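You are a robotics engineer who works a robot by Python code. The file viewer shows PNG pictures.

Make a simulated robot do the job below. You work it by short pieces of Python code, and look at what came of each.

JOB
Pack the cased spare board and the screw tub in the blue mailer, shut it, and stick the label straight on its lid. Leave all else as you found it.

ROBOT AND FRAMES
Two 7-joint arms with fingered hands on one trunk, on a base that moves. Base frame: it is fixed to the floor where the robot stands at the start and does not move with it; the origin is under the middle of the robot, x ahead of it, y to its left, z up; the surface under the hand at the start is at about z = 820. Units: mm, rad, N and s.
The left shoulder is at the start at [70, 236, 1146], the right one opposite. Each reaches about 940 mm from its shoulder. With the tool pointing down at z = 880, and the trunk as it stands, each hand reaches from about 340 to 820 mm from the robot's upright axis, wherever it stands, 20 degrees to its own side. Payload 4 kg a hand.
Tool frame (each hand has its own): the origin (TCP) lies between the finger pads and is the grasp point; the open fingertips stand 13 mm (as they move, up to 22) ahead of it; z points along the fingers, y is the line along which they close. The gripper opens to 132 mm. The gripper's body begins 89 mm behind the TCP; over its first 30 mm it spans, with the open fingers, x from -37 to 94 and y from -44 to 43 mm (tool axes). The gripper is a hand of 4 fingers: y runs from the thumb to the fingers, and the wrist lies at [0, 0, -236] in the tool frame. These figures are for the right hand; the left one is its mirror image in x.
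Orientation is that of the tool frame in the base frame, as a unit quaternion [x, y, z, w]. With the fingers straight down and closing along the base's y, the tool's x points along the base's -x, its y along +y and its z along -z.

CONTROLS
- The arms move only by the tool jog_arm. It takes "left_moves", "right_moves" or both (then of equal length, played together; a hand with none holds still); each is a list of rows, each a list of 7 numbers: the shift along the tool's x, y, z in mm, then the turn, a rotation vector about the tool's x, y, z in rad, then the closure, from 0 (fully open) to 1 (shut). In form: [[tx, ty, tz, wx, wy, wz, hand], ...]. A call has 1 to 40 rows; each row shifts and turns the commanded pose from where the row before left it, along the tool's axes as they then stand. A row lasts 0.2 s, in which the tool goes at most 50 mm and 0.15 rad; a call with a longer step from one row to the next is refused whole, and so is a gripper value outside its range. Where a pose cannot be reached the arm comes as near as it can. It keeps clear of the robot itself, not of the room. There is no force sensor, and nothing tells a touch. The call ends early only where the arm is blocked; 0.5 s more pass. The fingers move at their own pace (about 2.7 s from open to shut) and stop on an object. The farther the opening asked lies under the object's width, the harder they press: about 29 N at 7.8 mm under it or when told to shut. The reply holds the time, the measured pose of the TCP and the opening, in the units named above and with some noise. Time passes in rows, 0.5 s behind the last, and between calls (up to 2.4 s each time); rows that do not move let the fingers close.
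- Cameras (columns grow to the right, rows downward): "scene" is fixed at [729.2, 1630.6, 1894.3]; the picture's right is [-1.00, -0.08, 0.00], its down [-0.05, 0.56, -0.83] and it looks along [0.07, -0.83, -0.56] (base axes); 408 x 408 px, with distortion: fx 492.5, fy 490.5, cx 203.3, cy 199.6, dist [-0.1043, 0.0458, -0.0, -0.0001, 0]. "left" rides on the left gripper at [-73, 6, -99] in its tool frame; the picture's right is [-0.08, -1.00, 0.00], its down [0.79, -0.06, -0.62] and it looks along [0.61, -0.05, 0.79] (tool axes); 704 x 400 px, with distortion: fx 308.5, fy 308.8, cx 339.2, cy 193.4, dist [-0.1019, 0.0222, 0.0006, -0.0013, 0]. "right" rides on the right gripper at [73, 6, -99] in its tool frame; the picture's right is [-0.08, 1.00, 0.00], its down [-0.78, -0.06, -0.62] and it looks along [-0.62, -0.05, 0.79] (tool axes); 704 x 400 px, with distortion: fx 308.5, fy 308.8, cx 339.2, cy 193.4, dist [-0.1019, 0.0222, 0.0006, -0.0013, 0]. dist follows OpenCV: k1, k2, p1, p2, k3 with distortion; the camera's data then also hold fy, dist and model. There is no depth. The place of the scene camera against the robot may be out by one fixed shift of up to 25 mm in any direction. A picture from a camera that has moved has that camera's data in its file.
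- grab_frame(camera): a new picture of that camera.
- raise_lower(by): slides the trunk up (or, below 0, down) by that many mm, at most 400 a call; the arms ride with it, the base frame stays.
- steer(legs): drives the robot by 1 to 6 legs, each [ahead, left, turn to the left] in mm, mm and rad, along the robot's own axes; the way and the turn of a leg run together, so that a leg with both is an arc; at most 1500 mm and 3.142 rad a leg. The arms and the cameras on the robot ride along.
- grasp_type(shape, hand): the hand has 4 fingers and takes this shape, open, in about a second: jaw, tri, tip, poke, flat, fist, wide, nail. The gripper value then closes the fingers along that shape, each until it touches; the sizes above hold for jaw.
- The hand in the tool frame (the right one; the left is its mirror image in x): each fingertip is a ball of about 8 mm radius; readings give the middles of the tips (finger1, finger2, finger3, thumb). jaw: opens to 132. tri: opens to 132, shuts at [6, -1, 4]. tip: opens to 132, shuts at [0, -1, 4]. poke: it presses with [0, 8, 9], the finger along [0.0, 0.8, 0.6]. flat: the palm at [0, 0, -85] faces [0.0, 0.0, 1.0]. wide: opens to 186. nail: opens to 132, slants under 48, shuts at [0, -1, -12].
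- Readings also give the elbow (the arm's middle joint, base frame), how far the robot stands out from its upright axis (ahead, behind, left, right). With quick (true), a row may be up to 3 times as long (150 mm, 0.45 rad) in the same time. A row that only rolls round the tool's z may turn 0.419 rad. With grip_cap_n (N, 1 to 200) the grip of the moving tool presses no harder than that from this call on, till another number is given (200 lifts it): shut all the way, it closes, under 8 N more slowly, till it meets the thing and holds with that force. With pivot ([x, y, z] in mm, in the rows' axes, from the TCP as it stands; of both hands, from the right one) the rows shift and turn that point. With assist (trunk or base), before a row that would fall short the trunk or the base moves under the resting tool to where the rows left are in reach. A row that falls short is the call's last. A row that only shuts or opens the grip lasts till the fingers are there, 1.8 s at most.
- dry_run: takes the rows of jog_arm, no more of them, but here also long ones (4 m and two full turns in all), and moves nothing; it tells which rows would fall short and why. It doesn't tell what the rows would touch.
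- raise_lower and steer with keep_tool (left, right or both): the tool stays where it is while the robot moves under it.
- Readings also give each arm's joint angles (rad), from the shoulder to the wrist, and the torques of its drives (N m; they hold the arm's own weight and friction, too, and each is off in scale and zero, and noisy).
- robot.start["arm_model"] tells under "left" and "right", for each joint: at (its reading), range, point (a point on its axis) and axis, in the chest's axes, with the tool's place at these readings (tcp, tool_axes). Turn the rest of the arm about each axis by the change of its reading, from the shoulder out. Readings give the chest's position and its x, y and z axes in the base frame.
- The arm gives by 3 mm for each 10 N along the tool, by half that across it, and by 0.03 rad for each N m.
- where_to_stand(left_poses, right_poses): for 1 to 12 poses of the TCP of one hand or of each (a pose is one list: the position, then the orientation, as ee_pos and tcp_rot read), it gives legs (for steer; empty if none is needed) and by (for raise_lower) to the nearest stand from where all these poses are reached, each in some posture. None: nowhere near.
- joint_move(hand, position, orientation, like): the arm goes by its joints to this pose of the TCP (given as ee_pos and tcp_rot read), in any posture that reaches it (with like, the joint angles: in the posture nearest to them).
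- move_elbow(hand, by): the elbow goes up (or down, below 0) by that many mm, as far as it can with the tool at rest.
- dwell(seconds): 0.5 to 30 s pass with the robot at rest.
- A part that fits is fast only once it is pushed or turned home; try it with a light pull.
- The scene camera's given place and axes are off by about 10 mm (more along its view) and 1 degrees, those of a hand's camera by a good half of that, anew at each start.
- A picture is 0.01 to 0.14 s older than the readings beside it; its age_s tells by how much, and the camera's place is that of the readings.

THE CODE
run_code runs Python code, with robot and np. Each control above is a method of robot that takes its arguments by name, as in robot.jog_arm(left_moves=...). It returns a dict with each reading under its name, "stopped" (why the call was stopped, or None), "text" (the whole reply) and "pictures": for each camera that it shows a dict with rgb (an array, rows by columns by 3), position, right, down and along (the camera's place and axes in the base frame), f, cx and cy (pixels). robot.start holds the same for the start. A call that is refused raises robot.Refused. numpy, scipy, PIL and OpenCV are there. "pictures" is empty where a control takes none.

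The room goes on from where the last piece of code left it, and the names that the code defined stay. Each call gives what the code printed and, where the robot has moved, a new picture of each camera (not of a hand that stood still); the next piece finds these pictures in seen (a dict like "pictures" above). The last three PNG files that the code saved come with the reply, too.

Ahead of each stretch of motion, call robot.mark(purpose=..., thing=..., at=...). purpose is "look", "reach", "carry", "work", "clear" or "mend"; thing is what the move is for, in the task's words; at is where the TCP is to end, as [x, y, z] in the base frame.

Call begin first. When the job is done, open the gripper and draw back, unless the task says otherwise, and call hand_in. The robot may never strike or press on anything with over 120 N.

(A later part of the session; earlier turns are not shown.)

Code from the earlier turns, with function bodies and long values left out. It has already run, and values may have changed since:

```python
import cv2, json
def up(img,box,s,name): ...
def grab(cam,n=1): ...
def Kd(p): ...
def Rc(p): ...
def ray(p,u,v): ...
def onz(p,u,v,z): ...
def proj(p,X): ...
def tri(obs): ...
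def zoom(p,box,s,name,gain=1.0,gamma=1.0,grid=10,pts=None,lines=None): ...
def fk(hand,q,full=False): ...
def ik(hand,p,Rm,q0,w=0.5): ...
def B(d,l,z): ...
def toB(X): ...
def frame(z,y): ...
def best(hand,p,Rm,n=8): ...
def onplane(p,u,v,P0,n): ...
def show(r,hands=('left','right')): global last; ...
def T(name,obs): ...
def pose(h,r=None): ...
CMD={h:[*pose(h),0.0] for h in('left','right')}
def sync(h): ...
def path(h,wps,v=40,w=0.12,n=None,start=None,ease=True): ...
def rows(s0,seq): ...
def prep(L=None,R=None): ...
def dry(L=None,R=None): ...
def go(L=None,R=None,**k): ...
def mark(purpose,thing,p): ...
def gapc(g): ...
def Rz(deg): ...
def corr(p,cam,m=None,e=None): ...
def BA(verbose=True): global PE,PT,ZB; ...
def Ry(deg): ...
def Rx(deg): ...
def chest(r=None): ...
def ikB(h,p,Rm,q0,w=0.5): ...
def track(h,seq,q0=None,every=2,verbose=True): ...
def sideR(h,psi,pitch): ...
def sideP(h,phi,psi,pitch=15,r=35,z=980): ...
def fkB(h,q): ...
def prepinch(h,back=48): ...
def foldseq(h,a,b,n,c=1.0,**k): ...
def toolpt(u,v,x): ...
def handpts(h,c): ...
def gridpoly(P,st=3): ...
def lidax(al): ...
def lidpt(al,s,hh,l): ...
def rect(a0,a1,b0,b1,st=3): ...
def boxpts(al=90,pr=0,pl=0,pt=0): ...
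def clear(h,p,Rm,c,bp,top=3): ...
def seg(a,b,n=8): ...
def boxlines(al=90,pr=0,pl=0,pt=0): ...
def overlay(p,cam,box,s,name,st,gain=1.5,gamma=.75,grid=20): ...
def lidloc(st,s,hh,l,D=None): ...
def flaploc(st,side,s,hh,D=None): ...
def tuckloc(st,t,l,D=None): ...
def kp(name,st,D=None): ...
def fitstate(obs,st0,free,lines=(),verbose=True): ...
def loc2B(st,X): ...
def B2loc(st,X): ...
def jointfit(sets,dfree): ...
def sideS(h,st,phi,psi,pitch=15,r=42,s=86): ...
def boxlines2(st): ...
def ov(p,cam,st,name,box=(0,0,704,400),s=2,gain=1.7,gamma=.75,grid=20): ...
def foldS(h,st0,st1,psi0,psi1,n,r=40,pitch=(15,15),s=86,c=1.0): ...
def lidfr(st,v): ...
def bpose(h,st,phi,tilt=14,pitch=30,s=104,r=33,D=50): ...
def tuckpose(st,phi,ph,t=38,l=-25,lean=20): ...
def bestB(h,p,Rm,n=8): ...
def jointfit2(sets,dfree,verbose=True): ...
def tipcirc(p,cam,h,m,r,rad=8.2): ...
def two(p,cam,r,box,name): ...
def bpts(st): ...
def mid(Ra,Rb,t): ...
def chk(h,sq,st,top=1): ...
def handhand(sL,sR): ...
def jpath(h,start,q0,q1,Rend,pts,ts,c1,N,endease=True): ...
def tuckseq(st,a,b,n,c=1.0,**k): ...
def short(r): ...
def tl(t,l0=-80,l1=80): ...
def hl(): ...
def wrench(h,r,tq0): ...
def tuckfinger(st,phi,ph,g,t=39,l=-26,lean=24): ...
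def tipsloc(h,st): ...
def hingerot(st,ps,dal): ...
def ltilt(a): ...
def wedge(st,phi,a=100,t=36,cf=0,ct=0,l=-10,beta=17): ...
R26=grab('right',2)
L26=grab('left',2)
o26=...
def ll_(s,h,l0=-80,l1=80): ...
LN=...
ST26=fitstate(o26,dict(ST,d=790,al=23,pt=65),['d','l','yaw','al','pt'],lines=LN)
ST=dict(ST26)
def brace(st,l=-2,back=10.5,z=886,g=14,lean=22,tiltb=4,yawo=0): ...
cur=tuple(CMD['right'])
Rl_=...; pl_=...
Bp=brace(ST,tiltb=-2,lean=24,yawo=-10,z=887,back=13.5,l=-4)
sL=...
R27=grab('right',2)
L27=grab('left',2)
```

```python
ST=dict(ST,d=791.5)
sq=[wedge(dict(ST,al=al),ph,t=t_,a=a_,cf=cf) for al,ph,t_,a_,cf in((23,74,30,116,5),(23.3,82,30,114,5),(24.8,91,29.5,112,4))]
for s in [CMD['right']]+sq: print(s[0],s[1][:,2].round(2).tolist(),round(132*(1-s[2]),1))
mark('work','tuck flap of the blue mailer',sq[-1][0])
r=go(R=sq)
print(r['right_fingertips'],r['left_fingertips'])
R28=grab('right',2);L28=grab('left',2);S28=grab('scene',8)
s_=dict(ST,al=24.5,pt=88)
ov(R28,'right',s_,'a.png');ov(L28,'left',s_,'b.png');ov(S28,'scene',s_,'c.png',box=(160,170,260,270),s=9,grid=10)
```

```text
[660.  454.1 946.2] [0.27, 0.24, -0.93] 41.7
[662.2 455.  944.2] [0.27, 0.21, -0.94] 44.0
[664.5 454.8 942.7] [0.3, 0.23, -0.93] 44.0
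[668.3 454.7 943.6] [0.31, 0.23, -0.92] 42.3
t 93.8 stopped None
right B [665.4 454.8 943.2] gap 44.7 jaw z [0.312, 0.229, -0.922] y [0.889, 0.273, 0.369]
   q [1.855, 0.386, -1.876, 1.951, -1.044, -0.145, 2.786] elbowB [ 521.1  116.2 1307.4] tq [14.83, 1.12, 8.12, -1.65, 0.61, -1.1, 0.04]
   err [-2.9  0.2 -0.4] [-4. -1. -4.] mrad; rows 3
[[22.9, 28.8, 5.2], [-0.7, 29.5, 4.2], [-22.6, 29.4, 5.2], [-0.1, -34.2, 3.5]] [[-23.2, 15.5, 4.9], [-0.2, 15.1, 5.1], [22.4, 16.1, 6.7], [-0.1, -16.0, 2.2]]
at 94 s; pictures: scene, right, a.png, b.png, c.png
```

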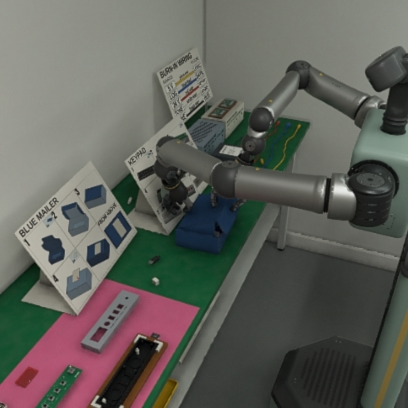

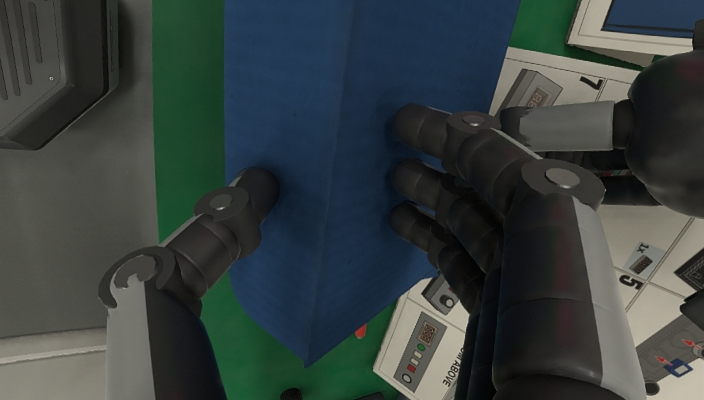

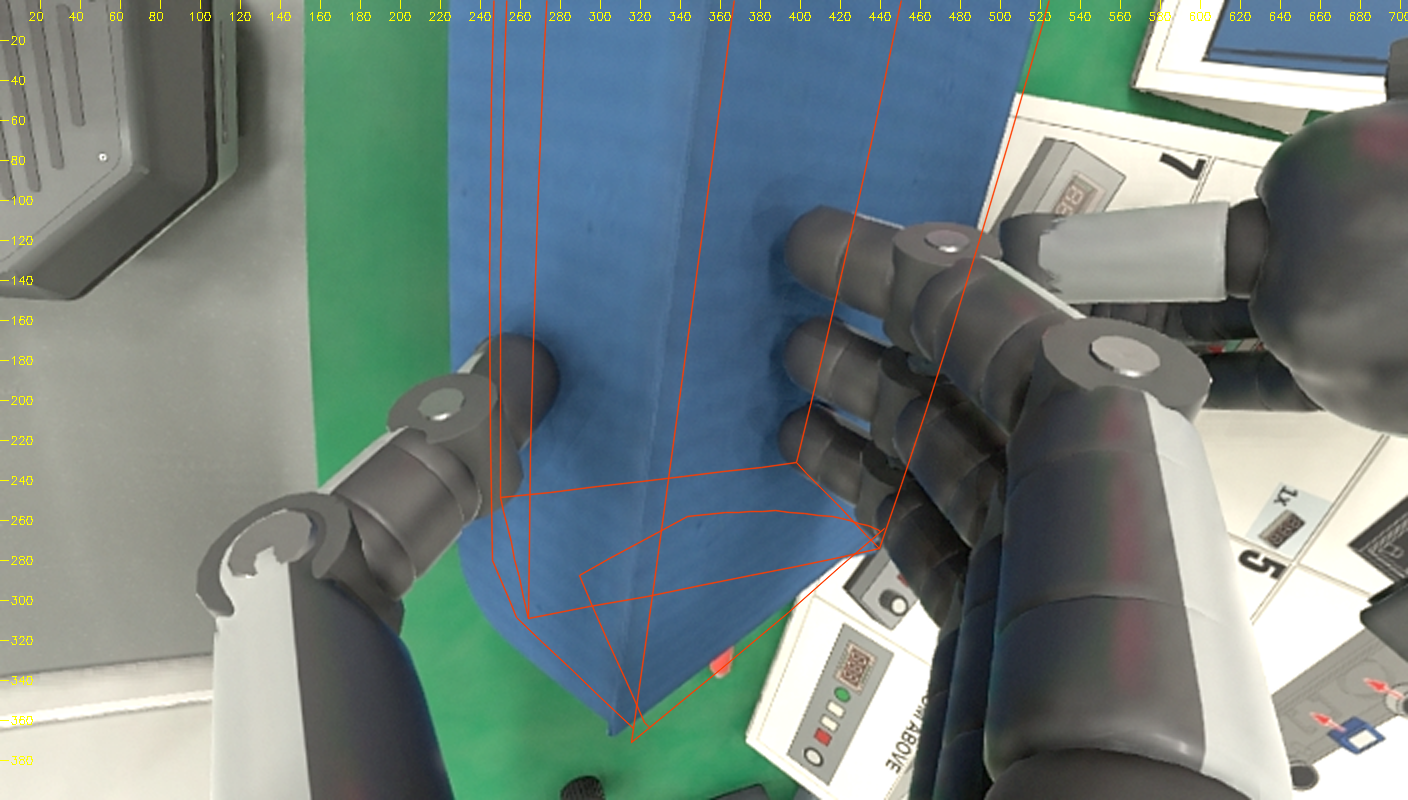

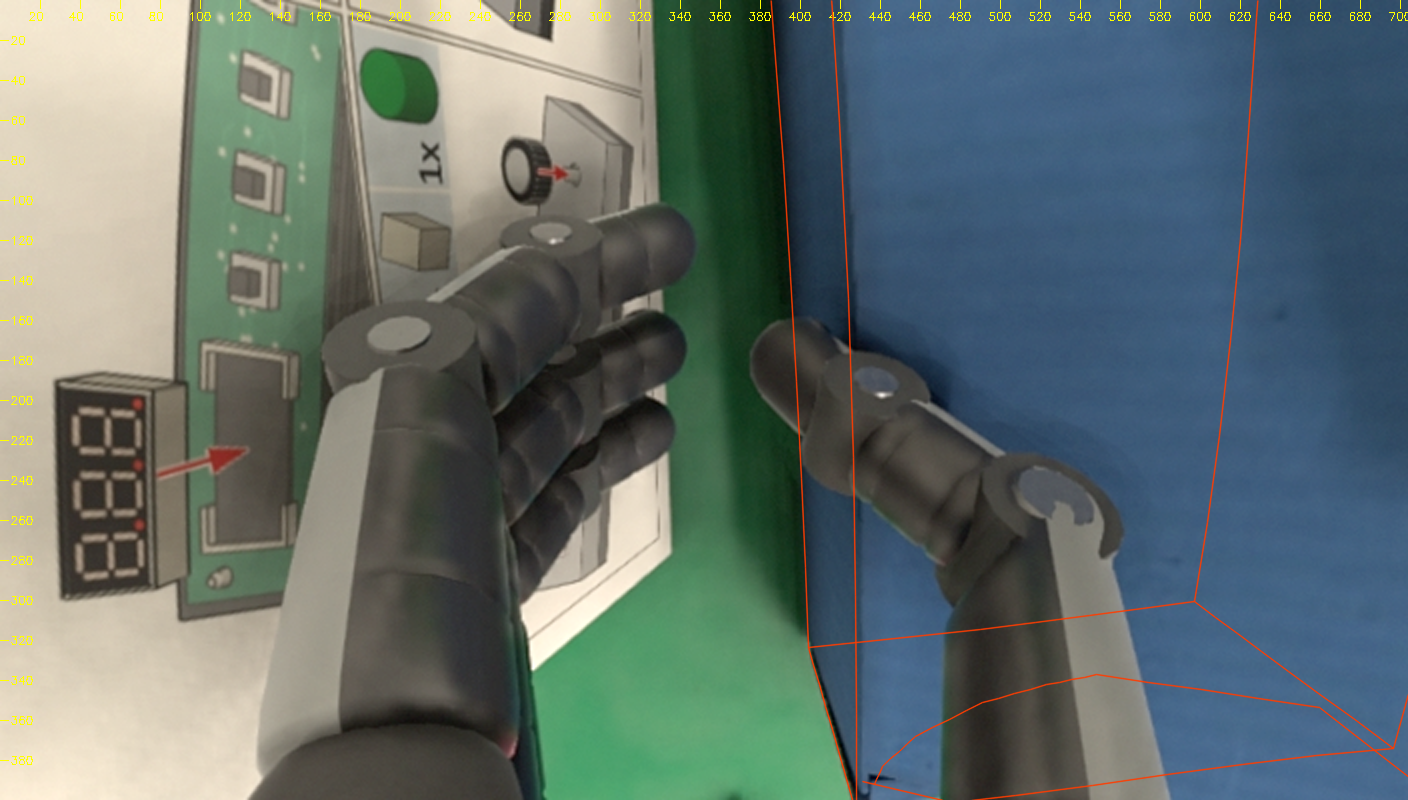

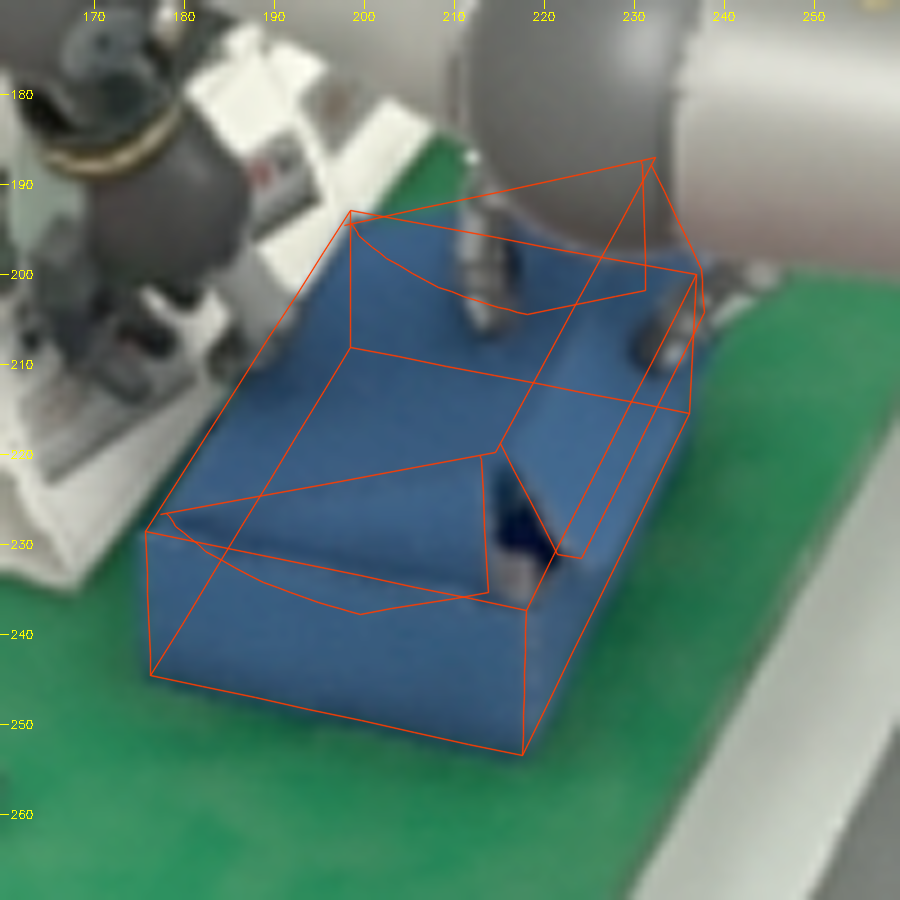

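```python
def edgex(p,v,u0,u1,ch=None,sign=0,w=3):
    a=p['rgbf'][v-w:v+w+1,u0:u1].mean(0);s=a[:,2]-a[:,1] if ch=='bg' else a.mean(1)
    g=np.gradient(cv2.GaussianBlur(s[None].astype(np.float32),(0,0),1)[0]);g=np.abs(g) if sign==0 else g*sign
    return (u0+int(g.argmax()),v)
def fitR(Rp,Lp,st,tipr,crr,corner,free=('d','yaw','al','pt')):
    tp=[edgex(Rp,v,*tipr,ch='bg') for v in(10,70,140)];cr=[edgex(Rp,v,int(u-12),int(u+12),sign=-1) for v,u in crr]
    bk=[edgex(Rp,v,495,535) for v in(8,30,70)];print(tp,cr,bk)
    LN=[(Rp,'right',tl(62),tp),(Rp,'right',tl(0),cr),(Rp,'right',ll_(-1.5,-1),bk),(Lp,'left',lambda st:(loc2B(st,[1.5,-80,822]),loc2B(st,[1.5,80,822])),[edgex(Lp,v,380,412,ch='bg') for v in(10,60,120)])]
    s=fitstate([(Rp,'right',{'lid_R':corner})],st,list(free),lines=LN);print(tipsloc('right',s))
    X=tuckloc(s,62,0);print('tuck tip fwd,up',-X[0],X[2]-891);return s
ST28=fitR(R28,L28,dict(ST,al=23.5,pt=78),(205,245),[(10,353),(150,336),(290,316)],(306,367))
```

```text
[(224, 10), (223, 70), (224, 140)] [(353, 10), (335, 150), (316, 290)] [(516, 8), (510, 30), (501, 70)]
{'d': 790.2, 'l': 469.0, 'yaw': 4.6, 'al': 23.0, 'pr': 90.0, 'pl': 90.0, 'pt': 79.9, 'pitch': 0.0, 'roll': 0.0, 'z': 0.0}
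[ 2.7 -0.5  0.9 -0.3 -0.6  1.3  0.5 -1.7 -3.5 -3.6 -1.9  1.5  1.4  1.6]
[[119.1 -15.4  24.8]
 [112.6 -16.4   2.1]
 [105.7 -15.5 -18.7]
 [157.3  27.3 -10.2]]
tuck tip fwd,up 165.76357506910773 4.056505591324822
at 94 s; pictures: none, as the robot has not moved
```

```python
ST=dict(ST28)
FW=Rz(ST['yaw'])@np.array([-1.,0,0]);UP=np.array([0,0,1.])
p,Rm,c=CMD['right']
sq=[(p+FW*a+UP*b,Rm,c) for a,b in((-3,3.5),(-6.5,7),(-10,10),(-12.5,11.5))]
mark('work','tuck flap of the blue mailer',sq[-1][0])
r=go(R=sq)
R29=grab('right',2);L29=grab('left',2);S29=grab('scene',8)
s_=dict(ST,al=28.5,pt=97)
ov(R29,'right',s_,'a.png');ov(S29,'scene',s_,'c.png',box=(160,170,260,270),s=9,grid=10)
```

```text
t 95.2 stopped None
right B [677.3 455.6 954.7] gap 42.2 jaw z [0.307, 0.232, -0.923] y [0.891, 0.271, 0.365]
   q [1.869, 0.382, -1.862, 1.913, -1.056, -0.106, 2.761] elbowB [ 518.3  114.5 1313.5] tq [15.33, 1.24, 8.02, -2.32, 0.95, -1.13, -0.14]
   err [-3.5 -0.1 -0.4] [-1.  5. -5.] mrad; rows 4
at 95 s; pictures: scene, right, a.png, c.png
```

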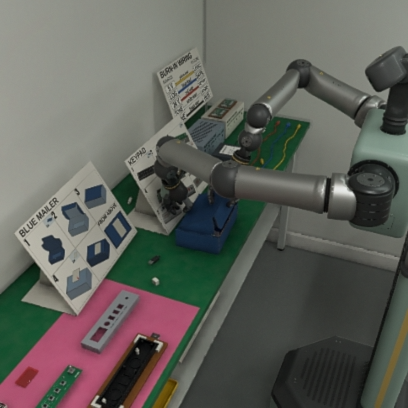

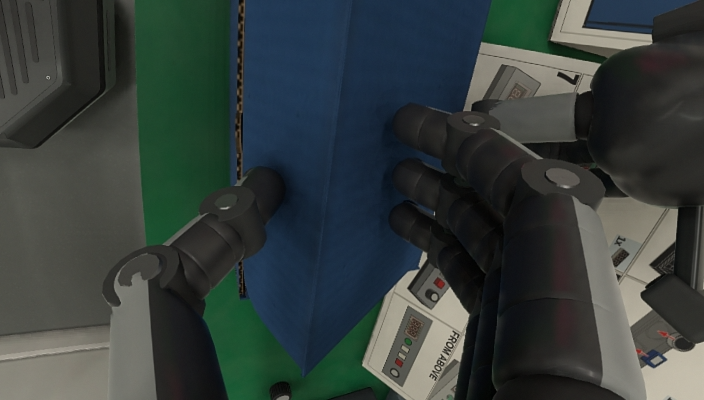

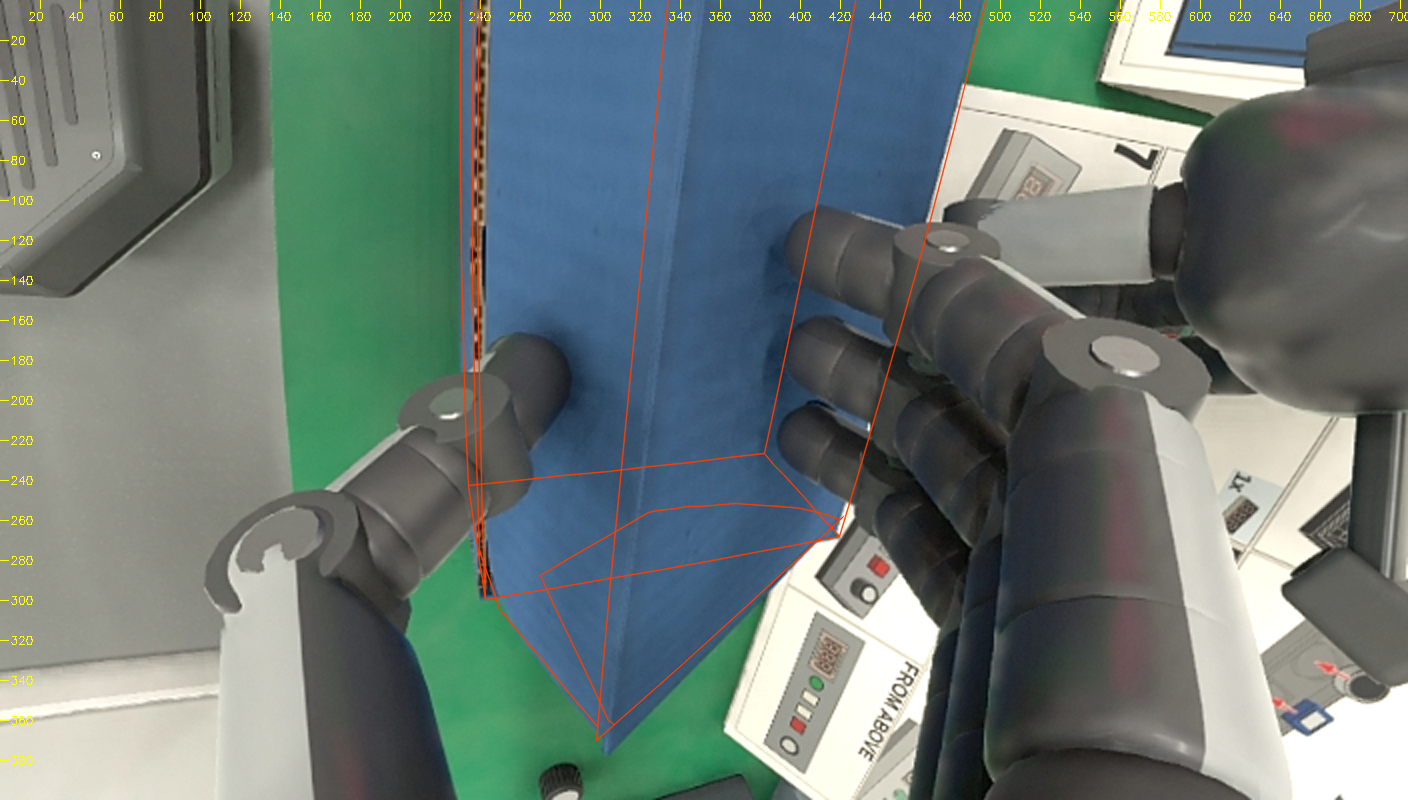

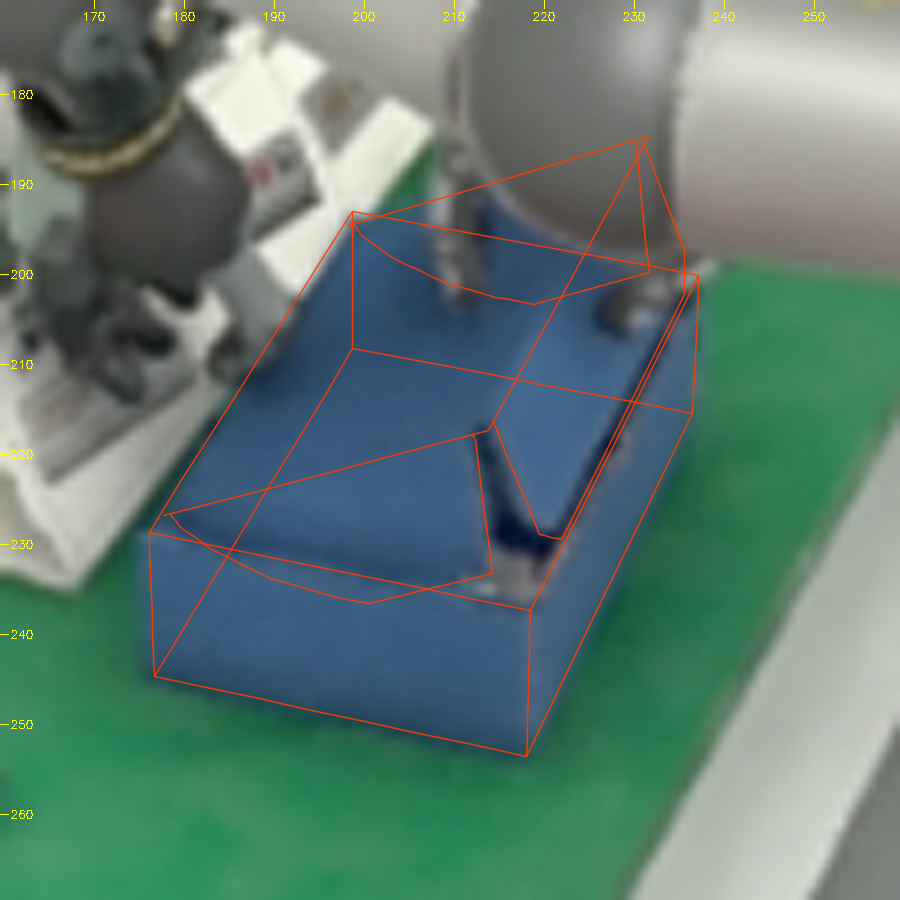

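```python
tp=[(244.5,20),(243,80),(243,140)];cr=[edgex(R29,v,u-12,u+12,sign=-1) for v,u in[(10,351),(150,334),(290,314)]];bk=[edgex(R29,v,470,500) for v in(8,30,60)]
LN=[(R29,'right',tl(62),tp),(R29,'right',tl(0),cr),(R29,'right',ll_(-1.5,-1),bk),(R29,'right',lambda st:(loc2B(st,[-145,-80,890.5]),loc2B(st,[-145,80,890.5])),[(241.5,20),(239.5,80),(242,280)])]
ST29=fitstate([(R29,'right',{'lid_R':(303.5,376)})],dict(ST,al=30,pt=101),['d','yaw','al','pt'],lines=LN);print(tipsloc('right',ST29))
X=tuckloc(ST29,62,0);print('tuck tip fwd,up',-X[0],X[2]-891)
zoom(R29,(190,0,330,320),4,'a.png',gain=2,gamma=.7)
```

```text
{'d': 789.4, 'l': 469.0, 'yaw': 4.2, 'al': 31.2, 'pr': 90.0, 'pl': 90.0, 'pt': 99.9, 'pitch': 0.0, 'roll': 0.0, 'z': 0.0}
[ 0.5  1.8 -0.1 -0.3  0.4  1.  -0.1  0.2 -0.7 -2.7 -1.3  0.3 -0.4  0.8]
[[115.3 -14.6  23.7]
 [108.7 -16.5   1.1]
 [101.7 -16.5 -19.7]
 [144.5  31.  -11.1]]
tuck tip fwd,up 145.0745390089767 16.568023317824554
at 95 s; pictures: a.png
```

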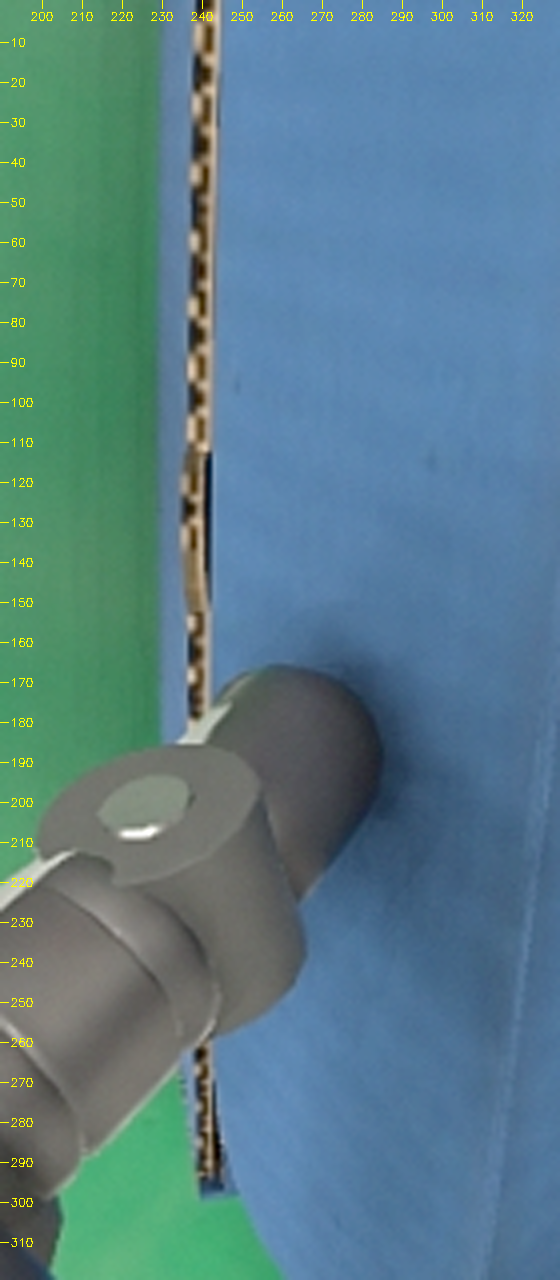

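```python
ST=dict(ST29,d=790.)
p,Rm,c=CMD['right'];u=lidfr(ST,[1,0,0])
sq=[(p-u*3.5,Rm,c),hingerot(ST,(p-u*7,Rm,c),-1.5)]+[hingerot(ST,(p-u*7.5,Rm,c),-a) for a in(4.5,8,11,13)]
t=short(robot.dry_run(**prep(None,sq)));print(t)
mark('work','tuck flap of the blue mailer',sq[-1][0])
r=go(R=sq)
R30=grab('right',2);L30=grab('left',2);S30=grab('scene',8)
s_=dict(ST,al=19,pt=110)
ov(R30,'right',s_,'a.png');ov(S30,'scene',s_,'c.png',box=(160,170,260,270),s=9,grid=10)
print(tipsloc('right',s_))
```

```text
['every row is in reach']
t 96.9 stopped None
right B [673.3 455.5 925.7] gap 41.0 jaw z [0.506, 0.253, -0.825] y [0.782, 0.27, 0.562]
   q [1.803, 0.391, -1.941, 2.061, -0.969, -0.49, 2.784] elbowB [ 524.6  111.5 1296.9] tq [13.88, 1.47, 7.33, -0.91, 0.89, -1.09, -0.02]
   err [-3.   0.1 -0.7] [2. 3. 4.] mrad; rows 6
[[108.6 -13.4  24.1]
 [101.9 -15.4   1.5]
 [ 94.7 -15.6 -19.2]
 [136.6  30.  -10. ]]
at 97 s; pictures: scene, right, a.png, c.png
```

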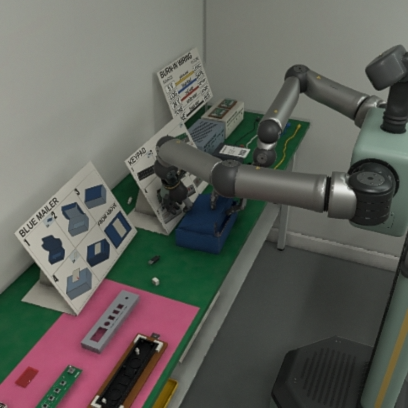

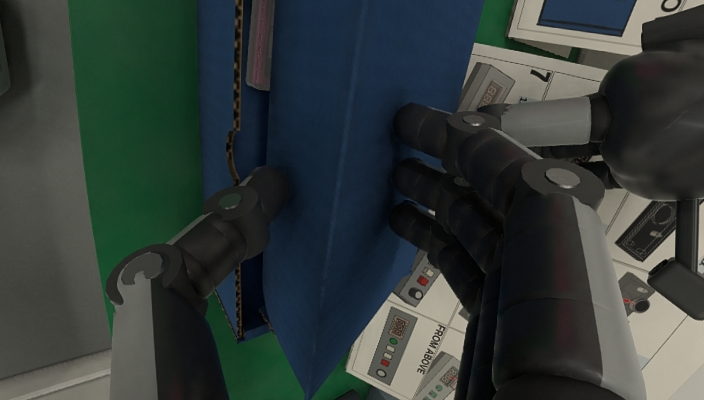

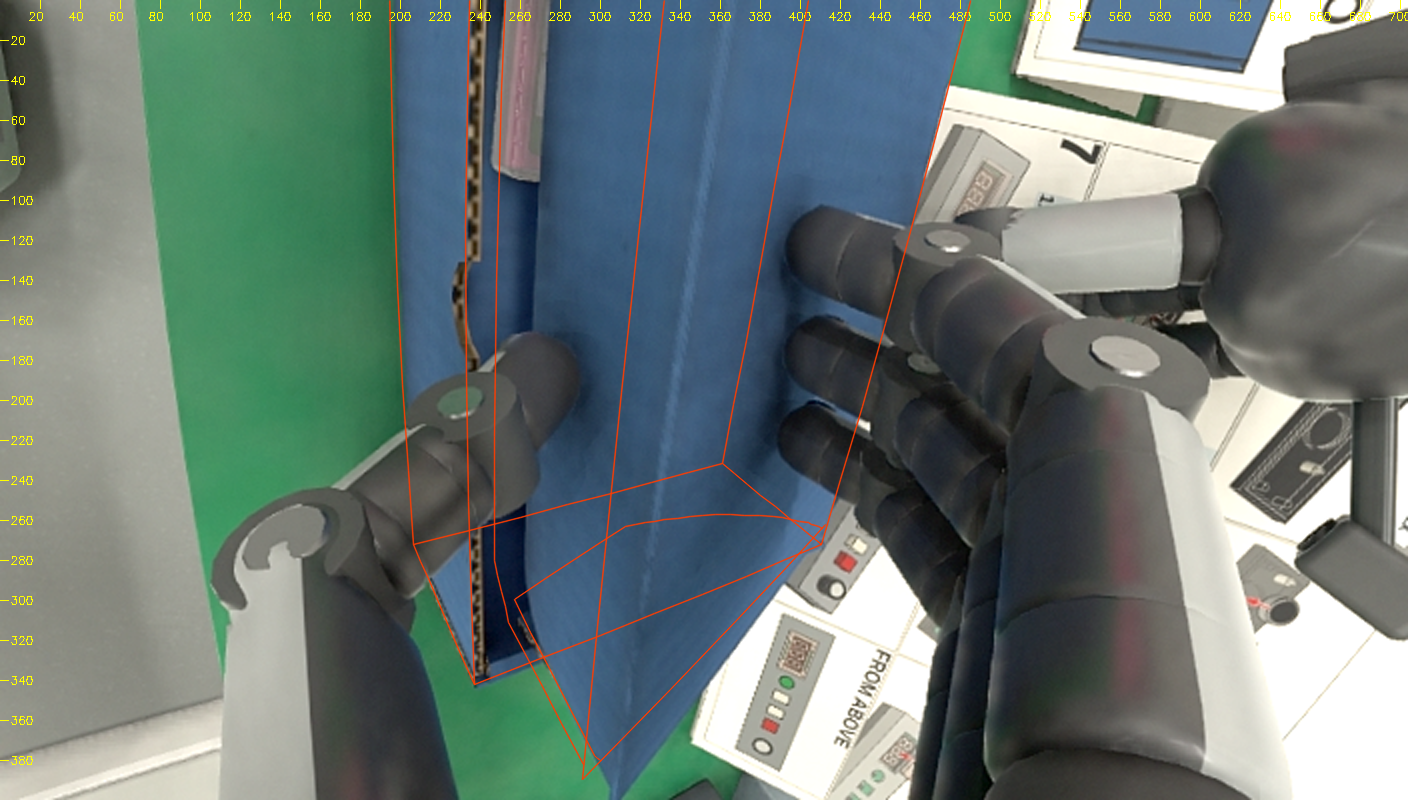

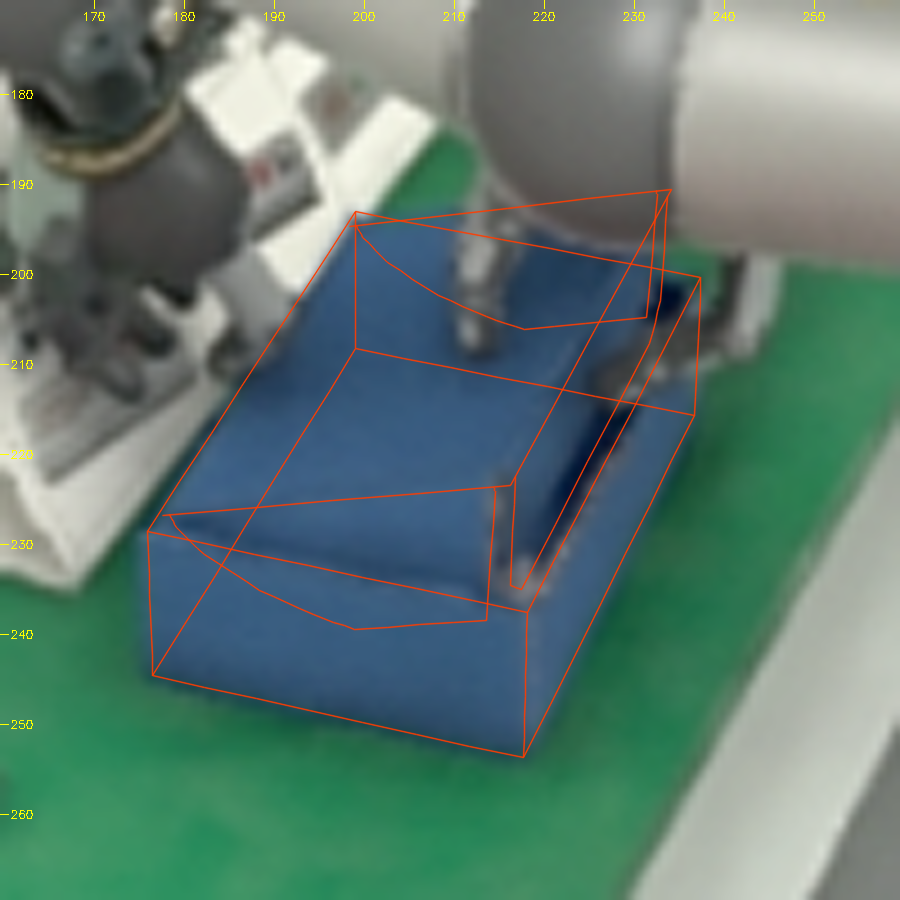

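```python
cr=[edgex(R30,v,u-12,u+12,sign=-1) for v,u in[(10,366),(150,345),(290,324)]]
LN=[(R30,'right',tl(62),[(274,20),(269.5,100),(263.5,270)]),(R30,'right',tl(0),cr),(R30,'right',lambda st:(loc2B(st,[-145,-80,890.5]),loc2B(st,[-145,80,890.5])),[(239,20),(237.5,100),(240,320)])]
ST30=fitstate([(R30,'right',{'lid_R':(308,401),'Ft_R':(238,343)})],dict(ST,al=22,pt=118),['d','l','yaw','al','pt'],lines=LN);print(tipsloc('right',ST30))
ST=dict(ST30)
def presspose(st,al,a,th,lT=-10,lF=1.5):
    s=dict(st,al=al);Fq=loc2B(s,lidloc(s,a,-9.5,lF));Tq=loc2B(s,[-th[0],lT-(th[0]-139)*0.27,891+th[1]])
    y=Fq-Tq;D=np.linalg.norm(y);y/=D;x=np.cross(y,lidfr(s,[0,1,0]));x/=np.linalg.norm(x)
    if x[1]<0:x=-x
    Rm=np.array([x,y,np.cross(x,y)]).T;g=D-18
    return Fq-Rm@np.array([0,8+g/2,5]),Rm,gapc(g)
sq=[presspose(ST,*k) for k in((19.5,103,(139,14)),(17,103,(145,14)),(14,102.5,(152,14)),(10.5,102,(158,12)),(7,101.5,(163,9)),(4,101,(166,7)))]
for s in [CMD['right']]+sq: print(s[0],s[1][:,2].round(2).tolist(),round(132*(1-s[2]),1))
rw=np.array(rows(CMD['right'],sq));print(np.linalg.norm(rw[:,3:6],axis=1).max()*1000)
print([clear('right',*s,{'w':bpts(ST)['walls']},1) for s in sq])
print(short(robot.dry_run(**prep(None,sq))))
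```

```text
{'d': 790.9, 'l': 468.4, 'yaw': 4.3, 'al': 23.0, 'pr': 90.0, 'pl': 90.0, 'pt': 115.6, 'pitch': 0.0, 'roll': 0.0, 'z': 0.0}
[-0.   0.9  0.4 -1.  -0.1 -0.1  0.3  0.1  0.7 -0.6 -0.3 -0.2  0.2]
[[110.   -5.5  24.8]
 [103.5  -8.    2.3]
 [ 96.3  -8.7 -18.4]
 [135.   39.7  -9.1]]
[676.3 455.4 926.4] [0.51, 0.25, -0.82] 42.3
[673.6 454.3 924.4] [0.46, 0.29, -0.84] 37.0
[670.2 453.5 922.5] [0.38, 0.24, -0.89] 38.9
[666.6 452.6 920. ] [0.29, 0.18, -0.94] 42.3
[663.3 451.7 916. ] [0.22, 0.14, -0.97] 45.7
[660.6 451.  911.5] [0.17, 0.1, -0.98] 49.1
[659.1 450.7 907.9] [0.12, 0.07, -0.99] 51.2
122.95290252919646
[[(7.8, 'w', 'ttip')], [(6.9, 'w', 'ttip')], [(8.5, 'w', 'ttip')], [(10.1, 'w', 'ttip')], [(12.0, 'w', 'ttip')], [(13.7, 'w', 'ttip')]]
['every row is in reach']
at 97 s; pictures: scene
```

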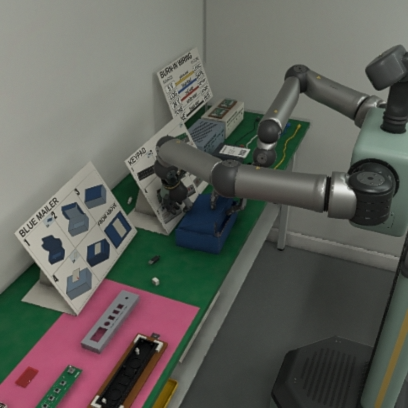

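```python
def presspose2(st,al,a,up,c,lF=1.5):
    D=132*(1-c)+18
    f=lambda x:132*(1-presspose(st,al,a,(x,up),lF=lF)[2])+18-D
    from scipy.optimize import brentq
    x=brentq(f,120,220);p,Rm,_=presspose(st,al,a,(x,up),lF=lF);return (p,Rm,c),x
c=CMD['right'][2];sq=[]
for al,a,up in((19.5,100,12.5),(16.5,100.5,12),(13.5,101,12),(10,102,12),(6.5,103,11),(3.5,103.5,9)):
    s,x=presspose2(ST,al,a,up,c);sq.append(s);print(s[0],round(x,1),clear('right',*s,{'w':bpts(ST)['walls']},1))
print(short(robot.dry_run(**prep(None,sq))))
mark('work','lid of the blue mailer',sq[-1][0])
r=go(R=sq)
print(r['right_fingertips'])
R31=grab('right',2);L31=grab('left',2);S31=grab('scene',8)
s_=dict(ST,al=4,pt=91)
ov(R31,'right',s_,'a.png');ov(S31,'scene',s_,'c.png',box=(160,170,260,270),s=9,grid=10)
```

```text
[673.7 454.  923.2] 142.0 [(5.6, 'w', 'ttip')]
[670.5 453.4 920.8] 146.5 [(5.0, 'w', 'ttip')]
[667.7 452.8 918.4] 150.7 [(6.1, 'w', 'ttip')]
[664.6 452.2 915.6] 155.0 [(8.2, 'w', 'ttip')]
[662.2 451.8 912.1] 158.3 [(9.6, 'w', 'ttip')]
[660.8 451.6 908.5] 160.1 [(9.6, 'w', 'ttip')]
['every row is in reach']
t 98.6 stopped None
right B [659.  451.3 909.1] gap 39.7 jaw z [0.103, 0.064, -0.993] y [0.928, 0.354, 0.119]
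   q [1.834, 0.209, -1.929, 1.707, -1.164, 0.112, 2.693] elbowB [ 532.6  173.9 1304.8] tq [14.42, 1.03, 7.54, -0.62, 0.22, -0.08, 0.09]
   err [-1.7 -0.4  0.6] [ 7. -4. -0.] mrad; rows 6
[[23.5, 27.3, 3.9], [0.0, 28.4, 4.6], [-23.6, 27.6, 4.9], [-0.4, -27.9, 3.2]]
at 99 s; pictures: scene, right, a.png, c.png
```

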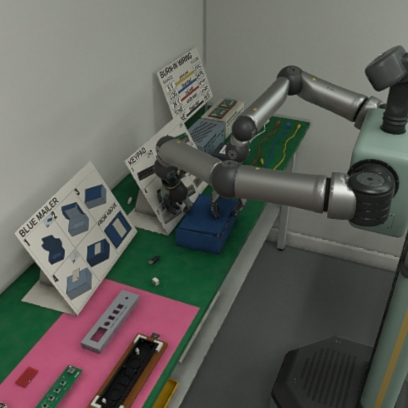

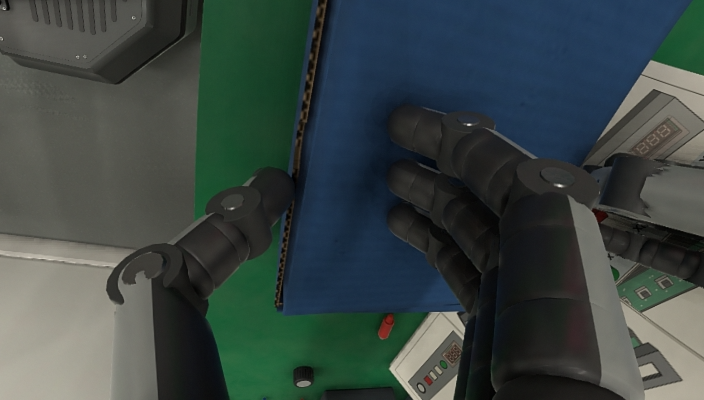

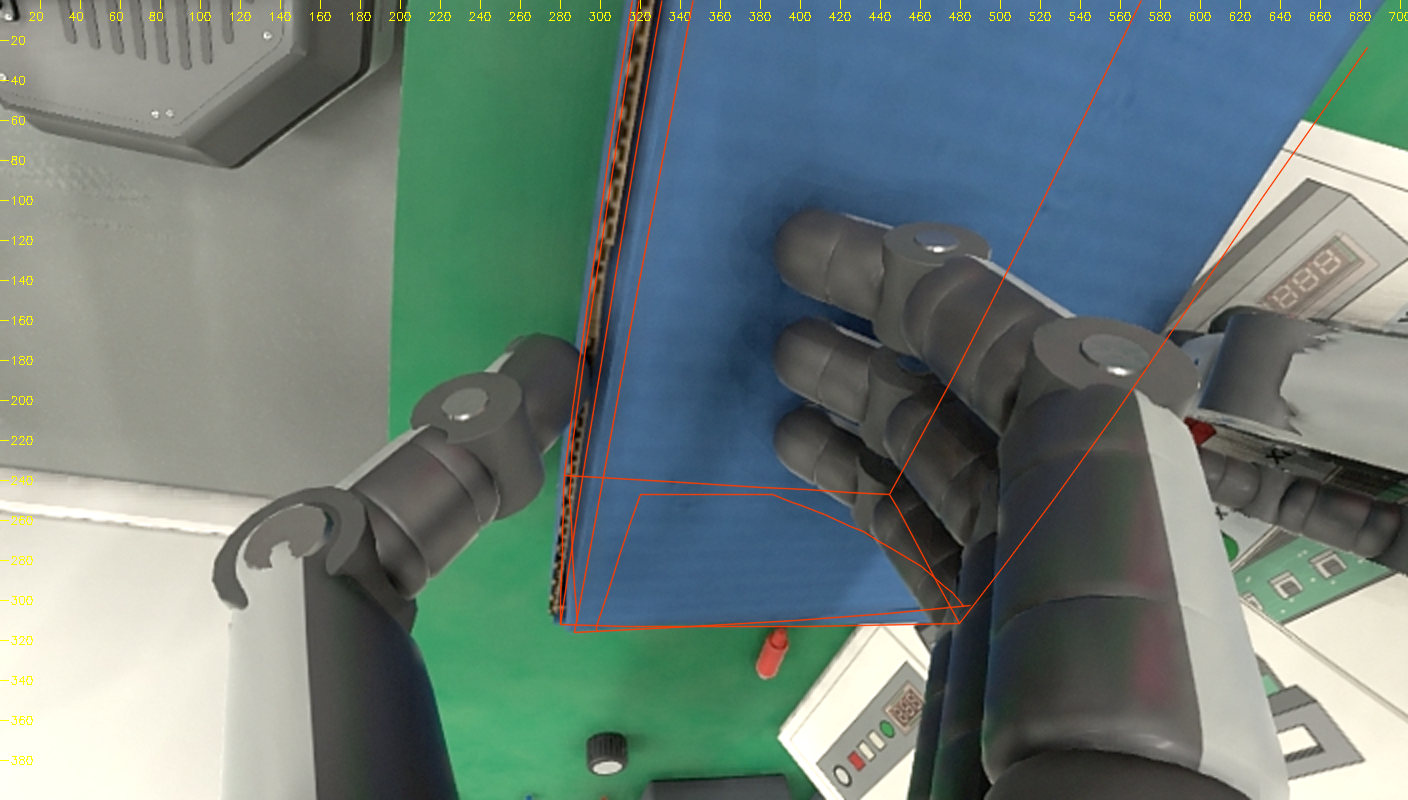

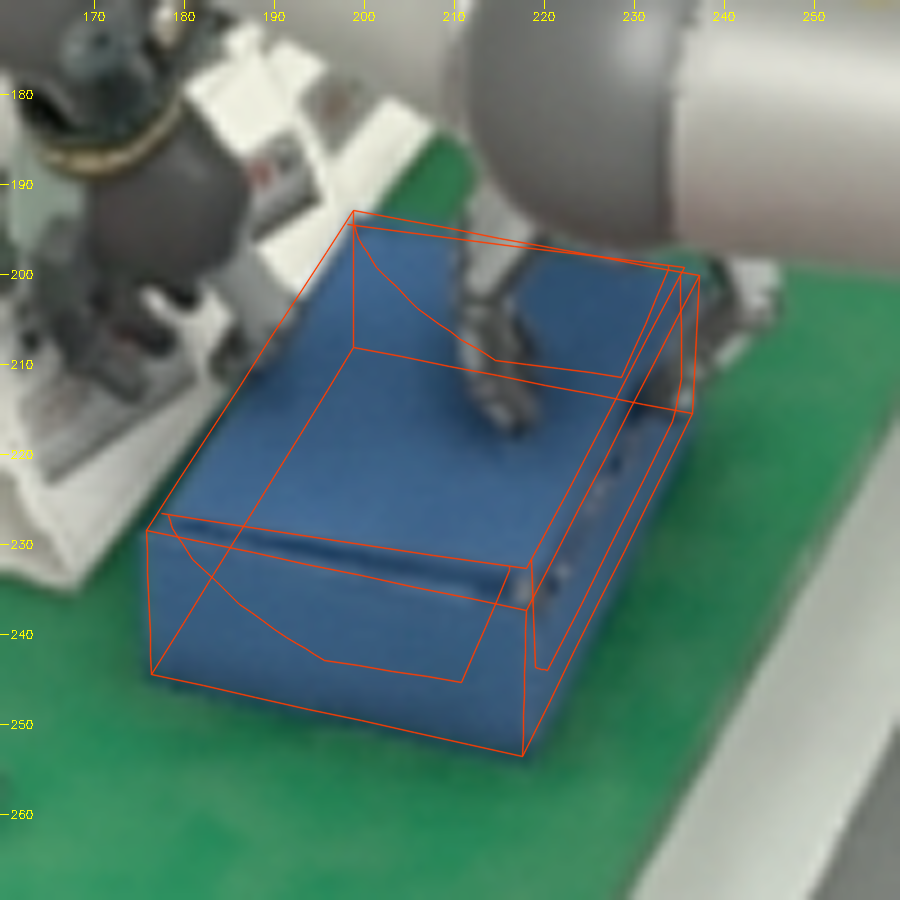

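```python
ST=dict(ST,d=789.,al=4.,pt=91.)
p,Rm,c=CMD['right'];g=132*(1-c);y=Rm[:,1]
sq=[(p-y*4+UP*-1,Rm,gapc(g+8)),(p-y*7+UP*-4,Rm,gapc(g+14)),(p-y*7+UP*-8,Rm,gapc(g+14)),(p-y*7+UP*-10.5,Rm,gapc(g+14)),(p-y*7+UP*-10.5,Rm,gapc(g+14))]
mark('work','lid of the blue mailer',sq[-1][0])
r=go(R=sq)
print(r['right_fingertips'],tipsloc('right',dict(ST,al=0)))
R32=grab('right',2);L32=grab('left',2);S32=grab('scene',8)
s_=dict(ST,al=0,pt=90)
ov(R32,'right',s_,'a.png');zoom(S32,(160,170,260,270),9,'c.png',gain=1.7,gamma=.75)
```

```text
t 100.1 stopped None
right B [651.8 448.2 897.7] gap 58.0 jaw z [0.111, 0.06, -0.992] y [0.929, 0.349, 0.125]
   q [1.815, 0.211, -1.936, 1.724, -1.157, 0.08, 2.705] elbowB [ 533.9  171.8 1298.7] tq [13.95, 0.43, 6.81, -0.27, 0.37, 0.05, -0.05]
   err [-2.5 -0.9  0.5] [  4. -11.  -6.] mrad; rows 5
[[23.2, 35.8, 5.7], [-0.4, 38.5, 4.3], [-23.2, 39.0, 5.1], [0.3, -38.3, 3.2]] [[110.1  -5.9  22.6]
 [101.   -7.2   0.7]
 [ 94.   -6.1 -21. ]
 [174.5   1.2 -20.2]]
at 100 s; pictures: scene, right, a.png, c.png
```

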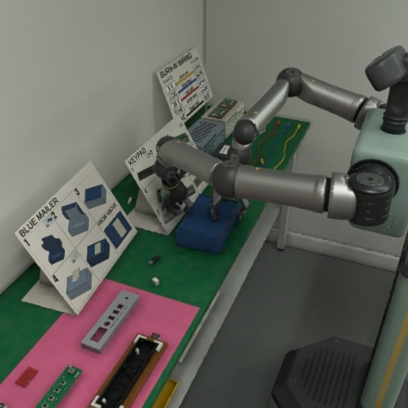

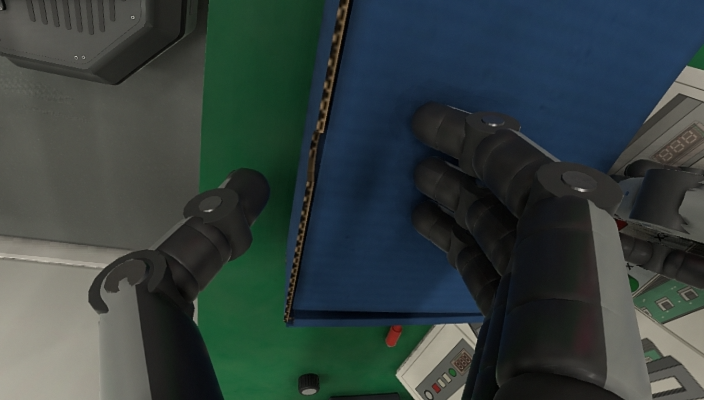

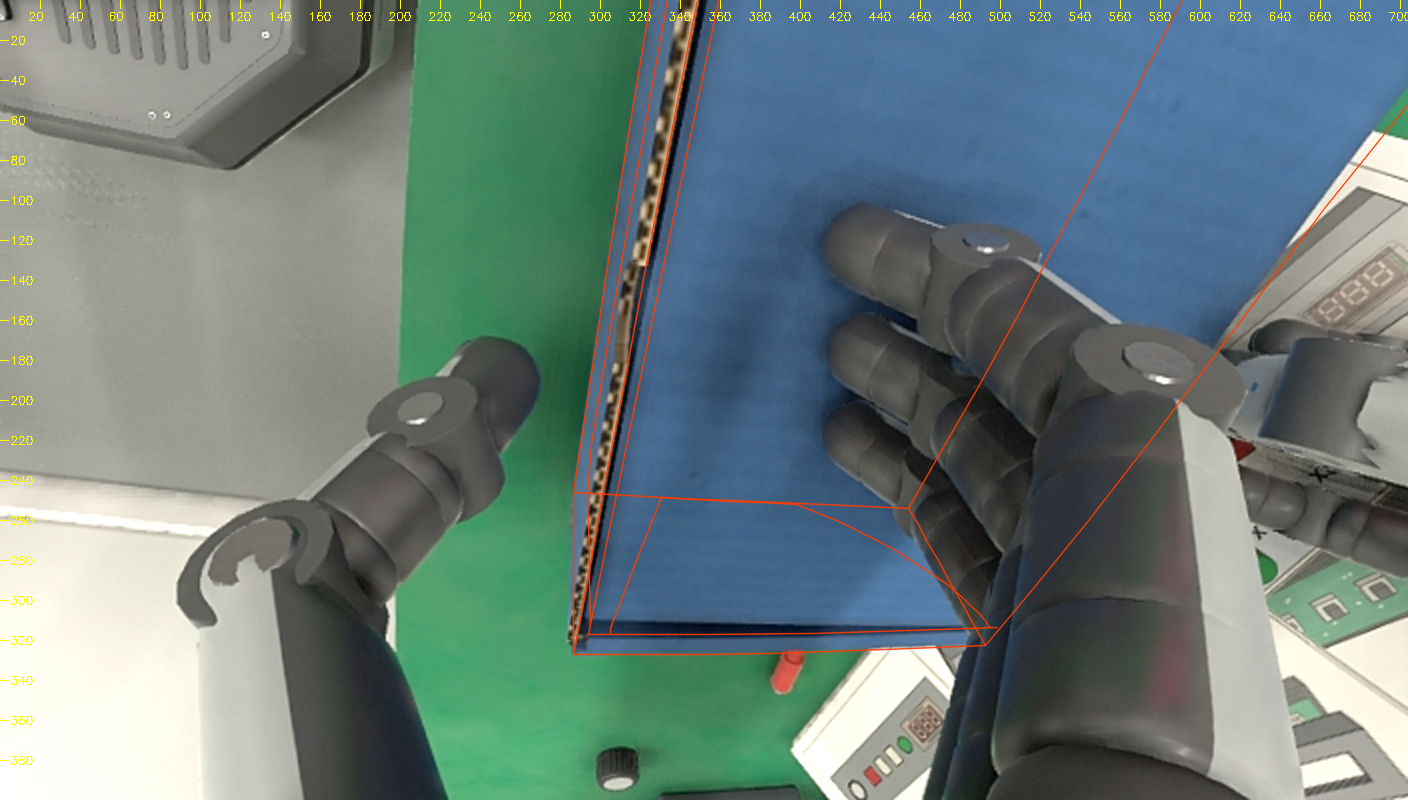

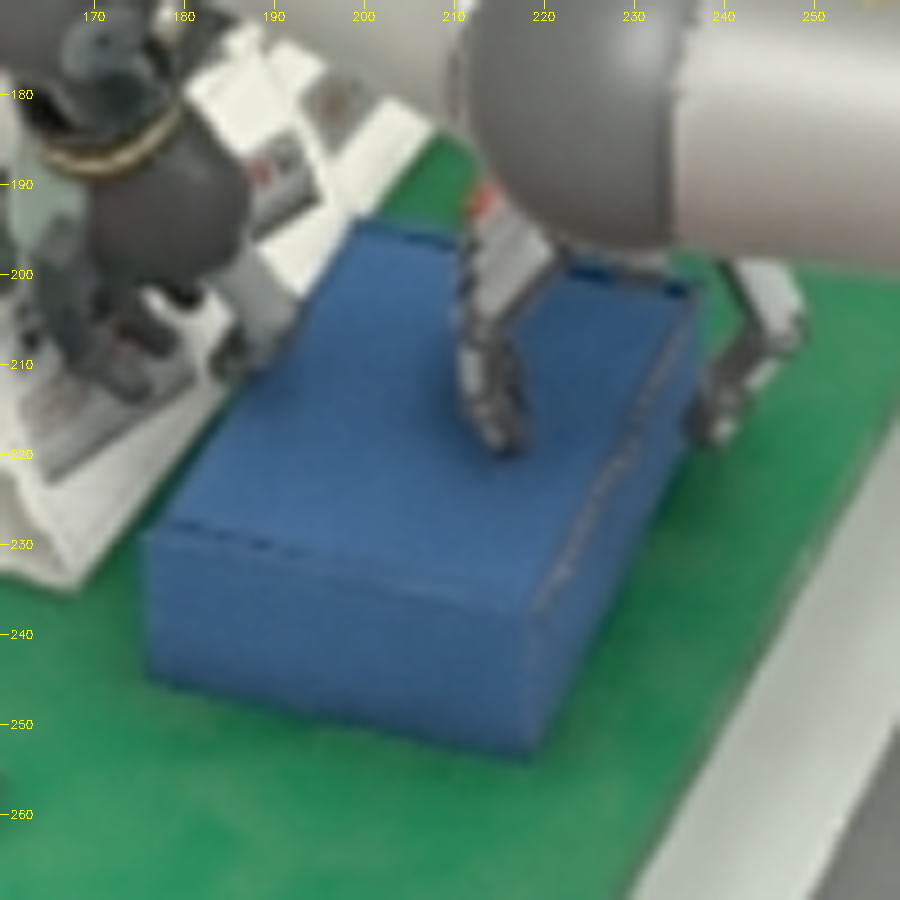

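```python
p,Rm,c=CMD['right']
sR=[(p+np.array(dp),Rm,c) for dp in((0,0,6),(-2,-2,18),(-8,-12,36),(-12,-24,46))]
pl_,Rl_,cl_=CMD['left']
HOV=Rz(4.3-6)@frame([0.10,-0.14,-1],[1,0,0])
sL=path('left',[(pl_+[3,0,22],None,None),((790,478,975),HOV,1.0)],n=6)
chk('left',sL,dict(ST,al=0,pt=90));handhand(sL,sR);print(short(robot.dry_run(**prep(sL,sR))))
mark('clear','lid of the blue mailer',sR[-1][0])
r=go(sL,sR)
R33=grab('right',3);L33=grab('left',3);S33=grab('scene',8)
s_=dict(ST,al=0,pt=90)
ov(R33,'right',s_,'a.png');ov(L33,'left',s_,'b.png');zoom(S33,(160,170,260,270),9,'c.png',gain=1.7,gamma=.75)
```

```text
left 0:8 lid-ttip 1:23 lid-ttip 2:40 lid-ttip 3:55 lid-ttip 4:66 lid-tip2 5:68 lid-tip2
hand-hand [60, 61, 65, 64, 53, 47]
['every row is in reach']
t 102.5 stopped None
left B [792.1 477.9 975.9] gap 0.0 jaw z [0.095, -0.137, -0.986] y [0.995, -0.015, 0.098]
   q [1.812, 0.164, -1.84, 1.127, -1.29, 0.305, 2.566] elbowB [ 547.7  714.8 1303.1] tq [24.78, 1.49, 6.98, -3.85, 0.17, 0.19, -0.11]
right B [641.4 423.9 943.4] gap 56.5 jaw z [0.105, 0.063, -0.992] y [0.928, 0.352, 0.12]
   q [1.89, 0.305, -1.885, 1.833, -1.215, 0.134, 2.719] elbowB [ 523.5  140.1 1325.7] tq [15.46, 1.95, 7.35, -1.24, 0.17, -0.2, -0.06]
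   err [ 2.1 -0.1  0.9] [ 4. -0.  2.] mrad; rows 6
   err [-0.9 -1.2  0.2] [ 6. -6. -3.] mrad; rows 4
at 104 s; pictures: scene, right, left, a.png, b.png, c.png
```

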